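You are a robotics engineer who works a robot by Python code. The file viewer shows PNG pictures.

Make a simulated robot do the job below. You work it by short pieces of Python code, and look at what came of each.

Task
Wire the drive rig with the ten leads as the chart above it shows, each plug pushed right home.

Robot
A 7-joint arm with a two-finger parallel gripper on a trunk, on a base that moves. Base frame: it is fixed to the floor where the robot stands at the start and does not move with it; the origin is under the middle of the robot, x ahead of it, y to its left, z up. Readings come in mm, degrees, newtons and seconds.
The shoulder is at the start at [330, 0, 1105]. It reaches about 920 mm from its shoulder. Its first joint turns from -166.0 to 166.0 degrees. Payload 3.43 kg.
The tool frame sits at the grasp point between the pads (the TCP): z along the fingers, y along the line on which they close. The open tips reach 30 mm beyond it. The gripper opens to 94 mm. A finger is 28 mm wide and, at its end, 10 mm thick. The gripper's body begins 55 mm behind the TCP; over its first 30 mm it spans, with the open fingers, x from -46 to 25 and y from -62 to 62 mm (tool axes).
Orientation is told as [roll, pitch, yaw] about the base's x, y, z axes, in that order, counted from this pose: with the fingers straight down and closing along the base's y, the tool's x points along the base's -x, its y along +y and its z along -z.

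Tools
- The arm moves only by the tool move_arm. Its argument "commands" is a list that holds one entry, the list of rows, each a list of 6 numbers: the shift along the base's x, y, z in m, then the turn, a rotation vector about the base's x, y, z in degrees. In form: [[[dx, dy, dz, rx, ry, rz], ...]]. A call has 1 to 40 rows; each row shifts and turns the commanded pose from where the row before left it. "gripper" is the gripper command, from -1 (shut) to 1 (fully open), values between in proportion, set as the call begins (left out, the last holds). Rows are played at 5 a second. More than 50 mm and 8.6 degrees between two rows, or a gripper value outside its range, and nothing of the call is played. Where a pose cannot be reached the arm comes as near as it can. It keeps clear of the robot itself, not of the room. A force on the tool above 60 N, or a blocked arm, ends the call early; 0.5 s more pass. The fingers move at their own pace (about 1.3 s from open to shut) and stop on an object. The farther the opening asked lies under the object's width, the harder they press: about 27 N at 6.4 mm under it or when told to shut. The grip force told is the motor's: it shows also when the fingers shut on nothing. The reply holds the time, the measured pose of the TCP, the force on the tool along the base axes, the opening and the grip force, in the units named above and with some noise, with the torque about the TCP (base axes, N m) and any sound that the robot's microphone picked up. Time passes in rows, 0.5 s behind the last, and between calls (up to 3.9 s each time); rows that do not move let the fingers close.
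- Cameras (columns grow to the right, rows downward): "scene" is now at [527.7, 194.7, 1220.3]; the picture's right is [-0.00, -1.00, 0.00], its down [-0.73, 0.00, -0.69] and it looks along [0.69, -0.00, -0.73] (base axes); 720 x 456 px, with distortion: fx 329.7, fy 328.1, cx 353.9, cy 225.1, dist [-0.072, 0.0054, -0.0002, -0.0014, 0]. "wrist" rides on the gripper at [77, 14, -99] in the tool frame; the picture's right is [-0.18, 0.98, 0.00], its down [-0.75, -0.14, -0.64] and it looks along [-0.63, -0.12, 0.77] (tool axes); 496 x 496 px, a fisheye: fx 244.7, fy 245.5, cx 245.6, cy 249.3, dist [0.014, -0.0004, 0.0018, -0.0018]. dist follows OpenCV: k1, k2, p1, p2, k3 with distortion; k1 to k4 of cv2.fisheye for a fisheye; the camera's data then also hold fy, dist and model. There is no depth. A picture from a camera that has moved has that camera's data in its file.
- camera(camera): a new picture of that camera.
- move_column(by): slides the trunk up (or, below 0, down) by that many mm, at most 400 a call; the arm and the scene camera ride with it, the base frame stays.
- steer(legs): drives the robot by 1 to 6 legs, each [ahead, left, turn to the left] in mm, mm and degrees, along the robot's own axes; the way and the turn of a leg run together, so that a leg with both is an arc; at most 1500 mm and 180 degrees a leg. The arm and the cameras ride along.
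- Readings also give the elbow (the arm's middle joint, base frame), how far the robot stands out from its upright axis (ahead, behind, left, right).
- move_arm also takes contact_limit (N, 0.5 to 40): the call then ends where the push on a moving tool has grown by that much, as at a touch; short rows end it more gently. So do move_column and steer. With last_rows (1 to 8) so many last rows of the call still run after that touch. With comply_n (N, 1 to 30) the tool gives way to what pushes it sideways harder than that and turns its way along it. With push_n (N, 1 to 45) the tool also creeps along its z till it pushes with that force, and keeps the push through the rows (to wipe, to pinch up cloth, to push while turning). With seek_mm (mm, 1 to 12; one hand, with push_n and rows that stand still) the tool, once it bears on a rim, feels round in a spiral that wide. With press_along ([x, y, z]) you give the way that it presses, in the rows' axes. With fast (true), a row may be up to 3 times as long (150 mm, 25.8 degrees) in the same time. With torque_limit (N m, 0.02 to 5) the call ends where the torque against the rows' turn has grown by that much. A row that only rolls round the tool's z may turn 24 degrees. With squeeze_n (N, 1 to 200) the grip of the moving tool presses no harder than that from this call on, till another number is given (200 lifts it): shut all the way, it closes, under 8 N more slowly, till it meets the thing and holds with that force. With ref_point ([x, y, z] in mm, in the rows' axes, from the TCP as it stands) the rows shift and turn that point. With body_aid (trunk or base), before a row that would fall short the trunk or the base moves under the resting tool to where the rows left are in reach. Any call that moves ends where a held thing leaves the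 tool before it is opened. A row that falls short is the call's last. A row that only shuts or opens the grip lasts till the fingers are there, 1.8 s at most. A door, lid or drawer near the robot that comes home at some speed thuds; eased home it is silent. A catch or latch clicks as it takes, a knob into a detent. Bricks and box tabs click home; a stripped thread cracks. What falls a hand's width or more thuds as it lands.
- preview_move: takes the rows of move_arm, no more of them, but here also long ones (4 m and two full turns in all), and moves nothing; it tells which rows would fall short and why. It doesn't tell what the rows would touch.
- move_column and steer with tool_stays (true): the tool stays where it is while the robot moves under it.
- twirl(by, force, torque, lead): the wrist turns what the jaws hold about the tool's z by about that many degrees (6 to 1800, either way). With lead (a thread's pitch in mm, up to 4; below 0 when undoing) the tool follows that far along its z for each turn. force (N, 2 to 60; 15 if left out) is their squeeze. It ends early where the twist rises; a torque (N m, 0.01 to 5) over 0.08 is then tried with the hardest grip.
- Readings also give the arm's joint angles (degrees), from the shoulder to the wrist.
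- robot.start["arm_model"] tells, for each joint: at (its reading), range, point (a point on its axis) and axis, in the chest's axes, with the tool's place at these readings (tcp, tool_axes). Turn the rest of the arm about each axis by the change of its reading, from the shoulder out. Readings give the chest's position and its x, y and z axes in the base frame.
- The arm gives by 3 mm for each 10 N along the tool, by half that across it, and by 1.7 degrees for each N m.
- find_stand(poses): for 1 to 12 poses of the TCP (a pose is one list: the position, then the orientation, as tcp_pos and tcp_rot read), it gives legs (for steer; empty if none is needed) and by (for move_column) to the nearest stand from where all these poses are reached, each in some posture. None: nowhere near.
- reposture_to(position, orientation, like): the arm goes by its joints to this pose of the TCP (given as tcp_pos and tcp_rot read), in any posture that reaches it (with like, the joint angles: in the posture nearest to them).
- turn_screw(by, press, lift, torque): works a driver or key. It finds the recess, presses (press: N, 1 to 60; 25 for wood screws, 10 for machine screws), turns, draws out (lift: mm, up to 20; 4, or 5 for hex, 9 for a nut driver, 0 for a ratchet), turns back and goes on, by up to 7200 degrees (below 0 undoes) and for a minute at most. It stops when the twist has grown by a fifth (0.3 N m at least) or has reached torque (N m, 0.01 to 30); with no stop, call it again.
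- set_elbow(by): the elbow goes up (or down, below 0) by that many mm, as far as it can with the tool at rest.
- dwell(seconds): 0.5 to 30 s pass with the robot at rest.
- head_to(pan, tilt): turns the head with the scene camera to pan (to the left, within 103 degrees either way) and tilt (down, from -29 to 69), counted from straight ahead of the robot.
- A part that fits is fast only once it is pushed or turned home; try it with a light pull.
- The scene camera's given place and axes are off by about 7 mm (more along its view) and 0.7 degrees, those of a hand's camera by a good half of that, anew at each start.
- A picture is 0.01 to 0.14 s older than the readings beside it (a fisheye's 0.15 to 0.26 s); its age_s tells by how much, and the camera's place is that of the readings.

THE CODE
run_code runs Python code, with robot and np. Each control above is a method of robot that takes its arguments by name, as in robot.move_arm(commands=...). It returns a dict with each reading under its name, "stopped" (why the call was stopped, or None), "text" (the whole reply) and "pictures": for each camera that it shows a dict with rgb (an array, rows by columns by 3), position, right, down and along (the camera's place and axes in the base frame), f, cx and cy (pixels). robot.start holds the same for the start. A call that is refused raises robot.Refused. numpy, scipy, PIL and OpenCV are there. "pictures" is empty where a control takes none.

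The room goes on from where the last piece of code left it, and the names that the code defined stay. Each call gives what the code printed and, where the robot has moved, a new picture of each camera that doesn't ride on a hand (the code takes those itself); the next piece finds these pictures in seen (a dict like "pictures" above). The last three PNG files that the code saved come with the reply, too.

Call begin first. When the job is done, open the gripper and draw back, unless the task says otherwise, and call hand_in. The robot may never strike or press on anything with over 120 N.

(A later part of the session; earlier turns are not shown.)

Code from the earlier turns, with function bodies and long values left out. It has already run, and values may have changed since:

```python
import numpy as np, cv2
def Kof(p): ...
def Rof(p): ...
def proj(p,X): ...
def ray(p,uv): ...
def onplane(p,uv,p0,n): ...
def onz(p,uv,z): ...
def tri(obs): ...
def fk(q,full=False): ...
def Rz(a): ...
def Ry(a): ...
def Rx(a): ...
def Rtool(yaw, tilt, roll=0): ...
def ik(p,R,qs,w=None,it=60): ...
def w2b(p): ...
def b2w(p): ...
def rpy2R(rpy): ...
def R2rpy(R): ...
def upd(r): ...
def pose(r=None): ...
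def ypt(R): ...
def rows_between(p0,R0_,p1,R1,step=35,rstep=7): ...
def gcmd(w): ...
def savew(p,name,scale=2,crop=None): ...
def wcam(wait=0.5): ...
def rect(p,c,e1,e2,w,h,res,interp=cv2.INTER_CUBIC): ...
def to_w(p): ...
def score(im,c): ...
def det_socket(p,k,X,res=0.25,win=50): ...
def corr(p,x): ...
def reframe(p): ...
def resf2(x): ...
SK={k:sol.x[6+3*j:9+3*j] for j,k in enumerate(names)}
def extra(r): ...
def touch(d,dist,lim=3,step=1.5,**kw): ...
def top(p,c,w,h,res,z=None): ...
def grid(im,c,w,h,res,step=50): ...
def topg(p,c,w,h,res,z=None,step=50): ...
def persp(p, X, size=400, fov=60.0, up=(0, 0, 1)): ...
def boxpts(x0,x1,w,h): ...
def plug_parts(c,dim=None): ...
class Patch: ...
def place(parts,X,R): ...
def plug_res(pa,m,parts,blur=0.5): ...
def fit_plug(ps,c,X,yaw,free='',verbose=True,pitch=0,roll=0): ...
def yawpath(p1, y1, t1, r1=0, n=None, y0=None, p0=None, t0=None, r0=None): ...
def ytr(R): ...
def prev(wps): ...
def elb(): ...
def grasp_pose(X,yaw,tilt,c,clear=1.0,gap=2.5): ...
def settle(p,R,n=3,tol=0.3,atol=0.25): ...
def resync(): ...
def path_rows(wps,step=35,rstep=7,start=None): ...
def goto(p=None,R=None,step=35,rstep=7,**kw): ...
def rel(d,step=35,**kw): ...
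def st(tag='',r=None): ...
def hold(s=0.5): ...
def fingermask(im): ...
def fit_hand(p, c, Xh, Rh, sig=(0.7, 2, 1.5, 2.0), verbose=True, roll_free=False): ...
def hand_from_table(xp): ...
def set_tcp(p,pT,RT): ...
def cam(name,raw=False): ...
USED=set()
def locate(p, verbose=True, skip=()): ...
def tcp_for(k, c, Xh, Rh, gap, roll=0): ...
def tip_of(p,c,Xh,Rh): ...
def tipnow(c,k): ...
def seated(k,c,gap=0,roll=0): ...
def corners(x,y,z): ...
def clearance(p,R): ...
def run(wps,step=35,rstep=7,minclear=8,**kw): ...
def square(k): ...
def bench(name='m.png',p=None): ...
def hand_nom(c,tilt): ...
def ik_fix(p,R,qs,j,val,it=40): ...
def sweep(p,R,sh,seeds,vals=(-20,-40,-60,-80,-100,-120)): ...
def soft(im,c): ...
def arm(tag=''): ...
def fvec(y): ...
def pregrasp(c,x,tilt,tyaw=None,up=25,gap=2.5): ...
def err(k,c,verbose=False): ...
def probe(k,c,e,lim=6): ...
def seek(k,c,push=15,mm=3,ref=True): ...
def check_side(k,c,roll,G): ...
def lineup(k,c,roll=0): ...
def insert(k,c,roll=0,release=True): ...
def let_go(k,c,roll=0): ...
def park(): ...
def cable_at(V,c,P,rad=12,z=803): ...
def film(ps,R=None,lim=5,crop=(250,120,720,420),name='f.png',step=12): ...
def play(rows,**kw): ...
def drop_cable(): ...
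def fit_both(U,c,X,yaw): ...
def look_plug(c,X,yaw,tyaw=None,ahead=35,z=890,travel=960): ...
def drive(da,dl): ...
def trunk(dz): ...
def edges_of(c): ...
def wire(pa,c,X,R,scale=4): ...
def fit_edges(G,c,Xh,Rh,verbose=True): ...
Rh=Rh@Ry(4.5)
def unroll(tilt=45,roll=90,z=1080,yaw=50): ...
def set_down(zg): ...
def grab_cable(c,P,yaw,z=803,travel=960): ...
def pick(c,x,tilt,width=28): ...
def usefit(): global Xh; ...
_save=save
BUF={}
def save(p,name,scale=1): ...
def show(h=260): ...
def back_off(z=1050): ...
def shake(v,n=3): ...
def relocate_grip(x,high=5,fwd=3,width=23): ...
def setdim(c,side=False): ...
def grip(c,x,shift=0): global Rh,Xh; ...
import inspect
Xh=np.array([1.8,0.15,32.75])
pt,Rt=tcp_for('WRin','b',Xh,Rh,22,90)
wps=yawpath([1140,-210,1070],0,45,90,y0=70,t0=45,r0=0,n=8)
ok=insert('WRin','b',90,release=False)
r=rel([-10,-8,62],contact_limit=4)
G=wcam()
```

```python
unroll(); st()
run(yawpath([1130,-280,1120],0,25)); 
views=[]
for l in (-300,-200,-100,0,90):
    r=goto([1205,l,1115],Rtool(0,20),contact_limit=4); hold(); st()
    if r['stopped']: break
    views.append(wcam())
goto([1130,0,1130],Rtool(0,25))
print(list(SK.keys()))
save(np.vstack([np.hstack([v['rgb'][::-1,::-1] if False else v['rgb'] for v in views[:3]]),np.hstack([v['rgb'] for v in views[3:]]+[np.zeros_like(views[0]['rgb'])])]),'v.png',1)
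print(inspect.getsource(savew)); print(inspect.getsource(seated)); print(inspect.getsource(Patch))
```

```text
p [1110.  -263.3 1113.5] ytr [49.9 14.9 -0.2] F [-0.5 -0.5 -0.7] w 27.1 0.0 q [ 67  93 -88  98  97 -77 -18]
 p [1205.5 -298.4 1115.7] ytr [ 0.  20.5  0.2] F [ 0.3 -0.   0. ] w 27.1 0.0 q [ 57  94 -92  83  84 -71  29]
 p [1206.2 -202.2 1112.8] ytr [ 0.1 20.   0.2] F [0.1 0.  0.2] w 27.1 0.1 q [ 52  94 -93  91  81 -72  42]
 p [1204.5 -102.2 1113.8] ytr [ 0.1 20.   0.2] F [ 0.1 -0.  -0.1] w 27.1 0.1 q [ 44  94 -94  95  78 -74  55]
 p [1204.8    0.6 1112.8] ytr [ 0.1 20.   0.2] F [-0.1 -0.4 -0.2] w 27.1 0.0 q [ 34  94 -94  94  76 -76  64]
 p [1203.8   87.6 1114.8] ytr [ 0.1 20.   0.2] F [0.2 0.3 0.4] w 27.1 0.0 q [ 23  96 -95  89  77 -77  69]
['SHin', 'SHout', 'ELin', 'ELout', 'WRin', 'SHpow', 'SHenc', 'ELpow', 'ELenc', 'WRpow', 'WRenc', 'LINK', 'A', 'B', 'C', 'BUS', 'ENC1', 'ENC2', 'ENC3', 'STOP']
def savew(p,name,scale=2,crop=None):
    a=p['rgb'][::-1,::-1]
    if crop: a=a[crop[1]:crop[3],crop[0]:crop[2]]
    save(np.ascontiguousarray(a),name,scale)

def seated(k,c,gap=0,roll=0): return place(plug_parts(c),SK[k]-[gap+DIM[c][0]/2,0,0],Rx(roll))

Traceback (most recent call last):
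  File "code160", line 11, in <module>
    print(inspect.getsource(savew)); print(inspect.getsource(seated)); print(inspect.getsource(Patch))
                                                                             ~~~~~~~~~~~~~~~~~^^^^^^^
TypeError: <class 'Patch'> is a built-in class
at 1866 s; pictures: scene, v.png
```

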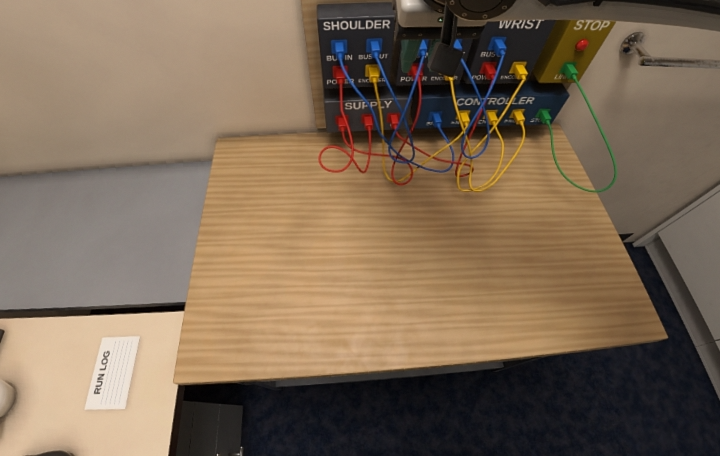

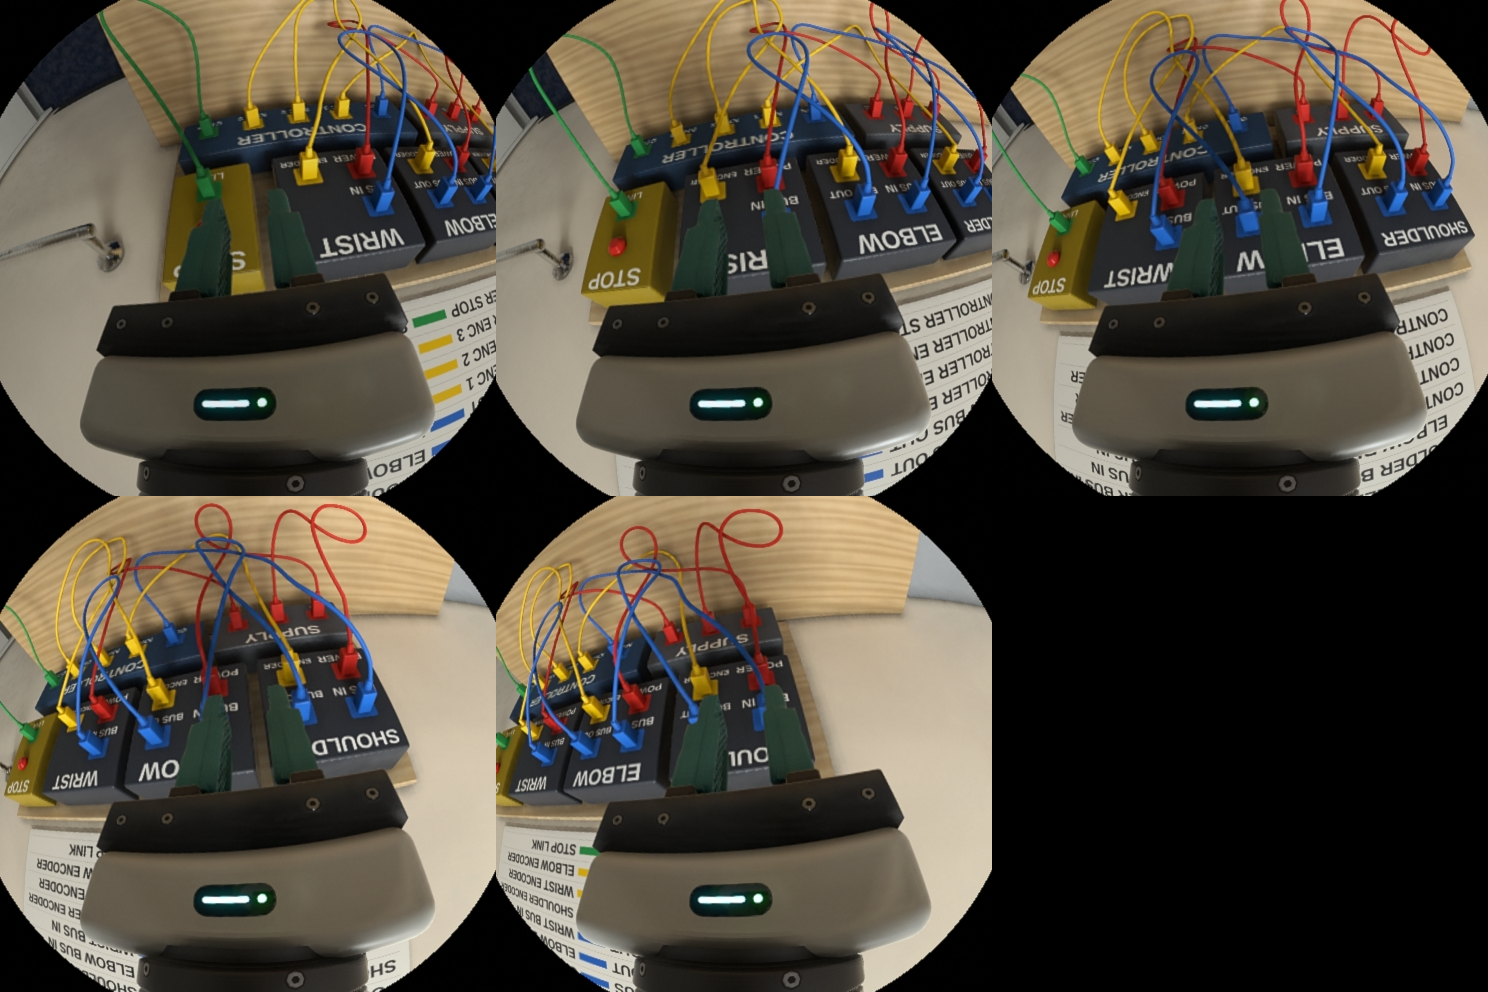

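```python
col=dict(SHin='b',SHout='b',ELin='b',ELout='b',WRin='b',SHpow='r',SHenc='y',ELpow='r',ELenc='y',WRpow='r',WRenc='y',LINK='g',A='r',B='r',C='r',BUS='b',ENC1='y',ENC2='y',ENC3='y',STOP='g')
pickv=dict(SHin=3,SHout=2,ELin=1,ELout=1,WRin=0,SHpow=3,SHenc=2,ELpow=2,ELenc=3,WRpow=0,WRenc=0,LINK=1,A=3,B=3,C=3,BUS=2,ENC1=0,ENC2=0,ENC3=0,STOP=0)
tiles=[]
for k in SK:
    c=col[k]; setdim(c,False); G=views[pickv[k]]
    pa=Patch(G,SK[k]-[13,0,0],60,120)
    a=np.hstack([pa.draw([],2),pa.draw(seated(k,c,0,90 if c=='b' else 0)[:1]+[square(k)],2)])
    a=cv2.resize(a,(380,190),interpolation=cv2.INTER_AREA); a=np.ascontiguousarray(np.clip((a/255.)**0.75*255,0,255).astype(np.uint8))
    cv2.putText(a,k,(4,16),0,0.55,(255,255,255),1,cv2.LINE_AA); tiles.append(a)
_save(np.vstack([np.hstack(tiles[i:i+4]) for i in range(0,20,4)]),'all.png')
```

```text
at 1866 s; pictures: all.png
```

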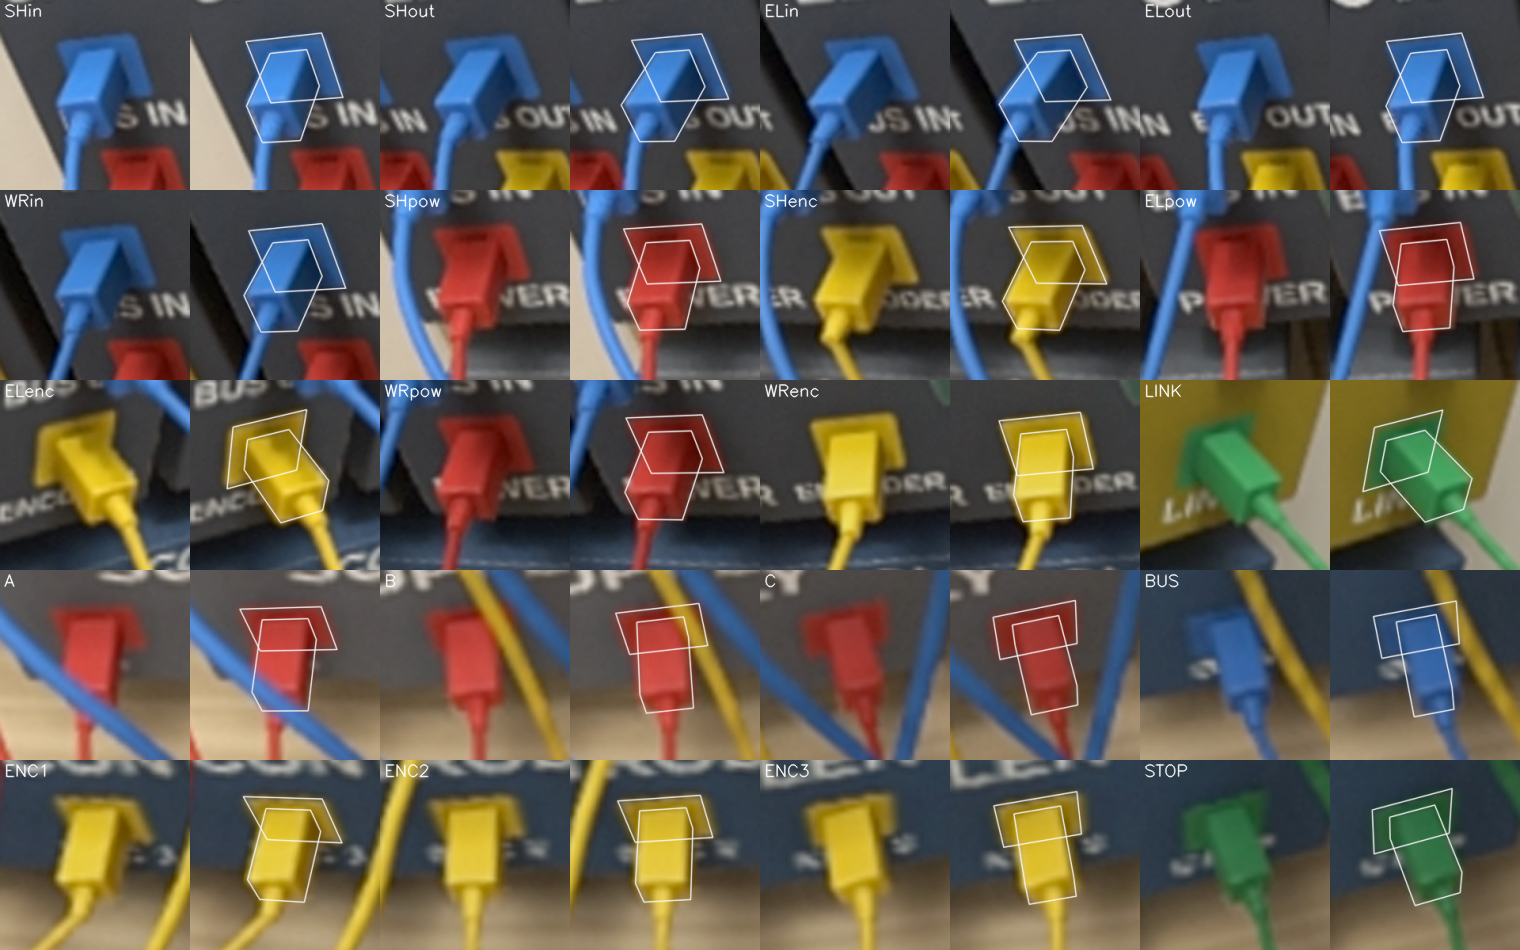

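```python
ims=[]
for p_ in ([1130,20,1060],[1130,-190,1060]):
    r=goto(p_,Rtool(0,30),contact_limit=4); hold(); G=wcam(); st()
    a=G['rgb'][::-1,::-1][200:496,40:456]; ims.append(cv2.resize(np.ascontiguousarray(a),None,fx=3,fy=3,interpolation=cv2.INTER_CUBIC))
_save(ims[0],'t1.png'); _save(ims[1],'t2.png')
```

```text
p [1130.6   21.1 1063. ] ytr [ 0.  30.  -0.2] F [ 0.   0.1 -0.2] w 27.1 0.1 q [  40   90 -102  116   54  -74   85]
 p [1129.7 -190.2 1060.4] ytr [ 0.  30.  -0.2] F [-0.1 -0.1 -0.2] w 27.1 0.1 q [  65   92 -104  116   58  -61   63]
at 1880 s; pictures: scene, t1.png, t2.png
```

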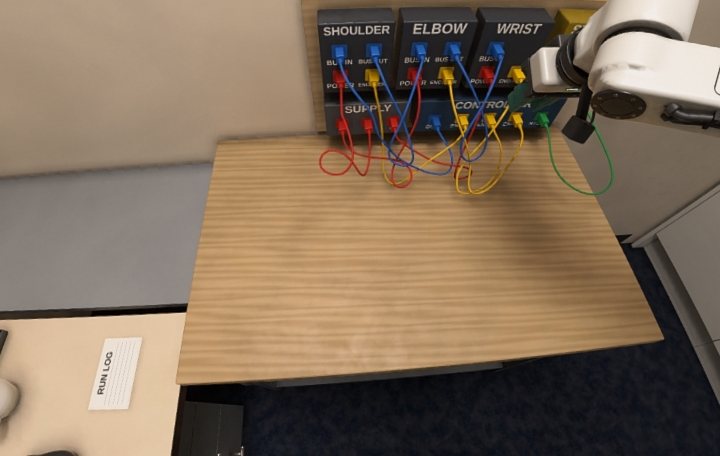

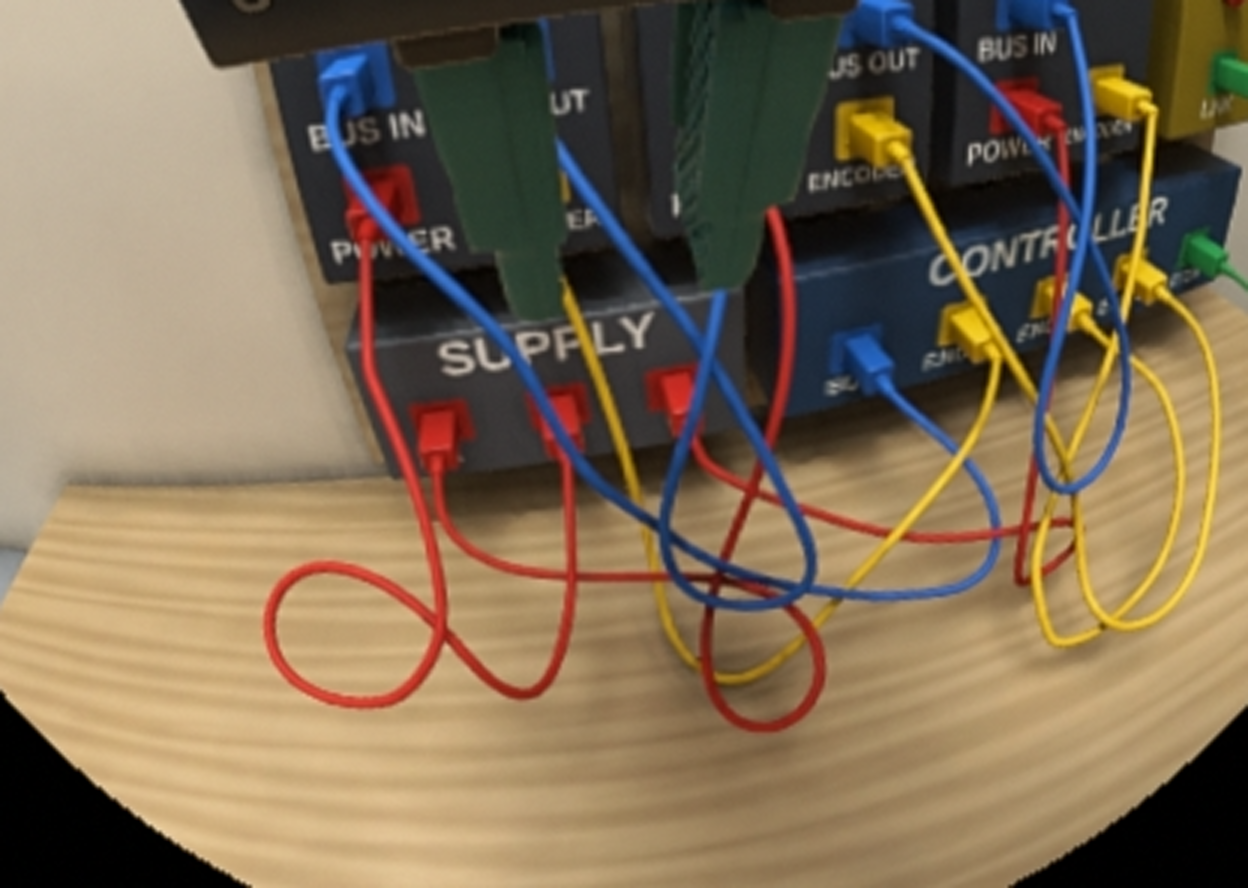

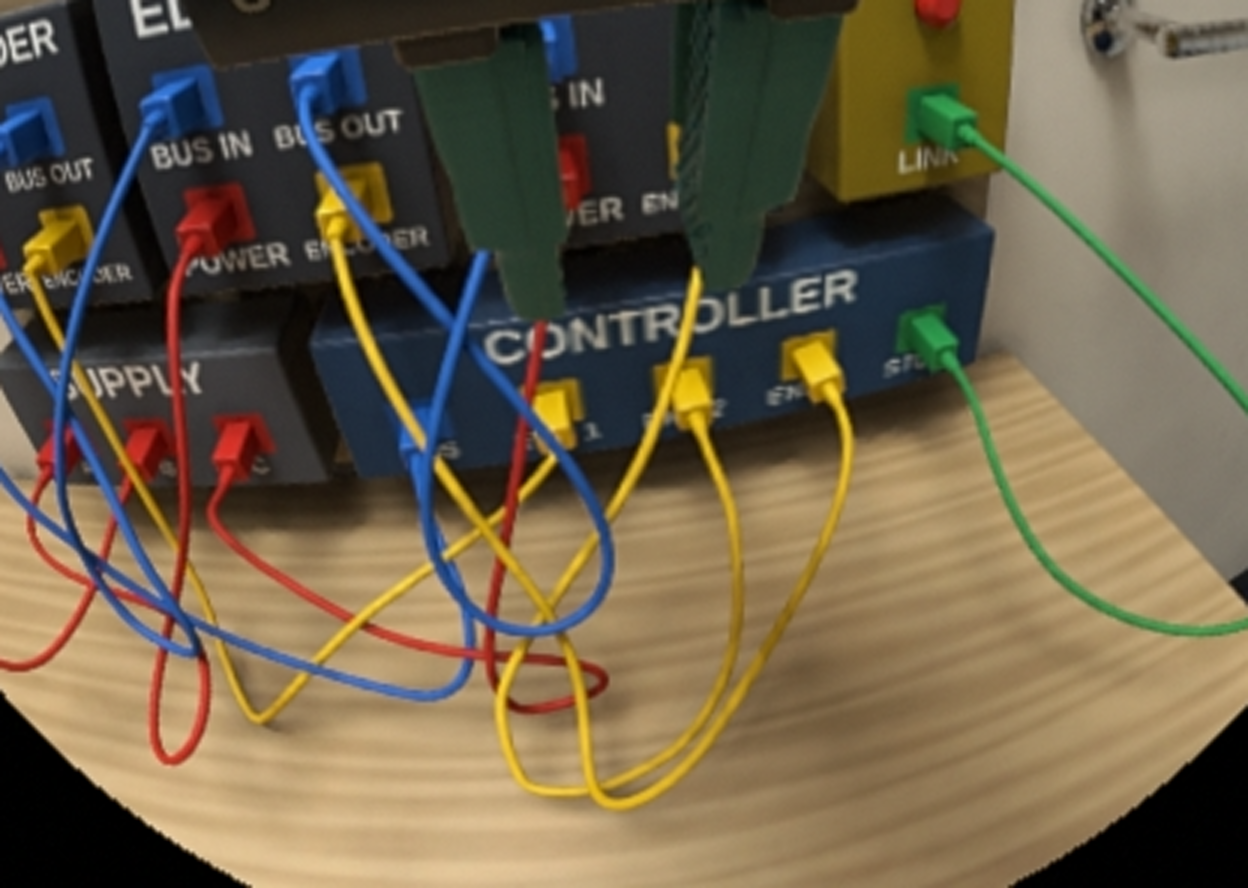

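```python
goto([1090,-200,1110],Rtool(0,25))
wps=yawpath([930,-430,1120],60,0); prev(wps); run(wps)
play([[0]*6]*3,gripper=1); hold(3); st(); arm()
p=cam('scene'); save(np.ascontiguousarray(p['rgb'][0:220,290:640]),'fin.png',3.5)
```

```text
every row is in reach
 p [ 930.9 -430.  1121.4] ytr [59.8 -0.   0. ] F [ 0.2  0.  -0. ] w 94.0 0.0 q [ 92 103 -92 110 102 -84 -41]
 elbow [ 588. -439. 1358.] fore end [ 911. -370. 1328.] wrist [ 931. -431. 1328.] chest [ 556.  -77. 1276.]
at 1888 s; pictures: scene, fin.png
```

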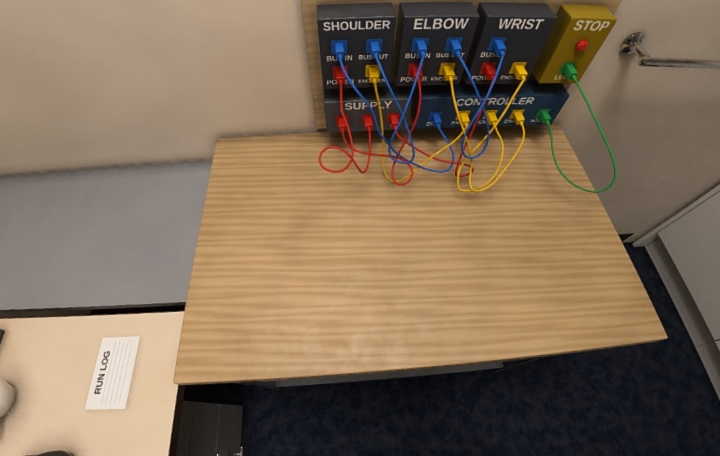

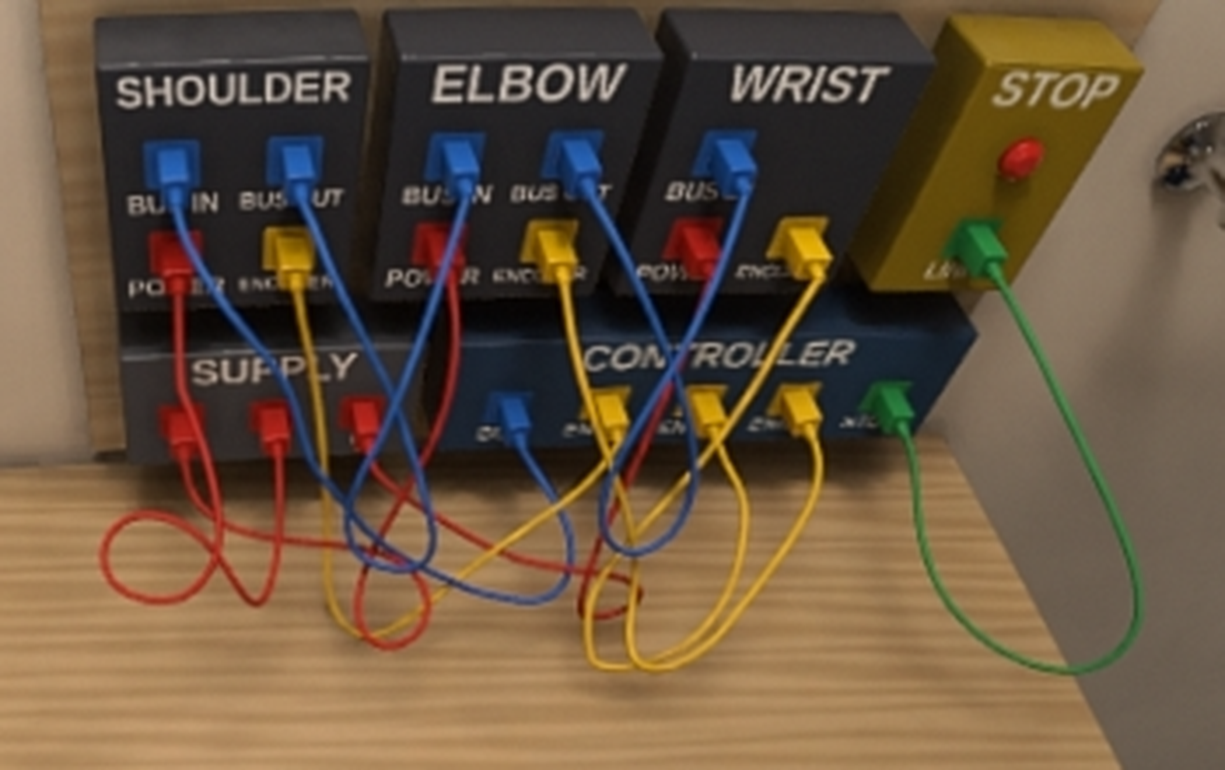

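Request:
hand_in()

```text
Handed in.
```

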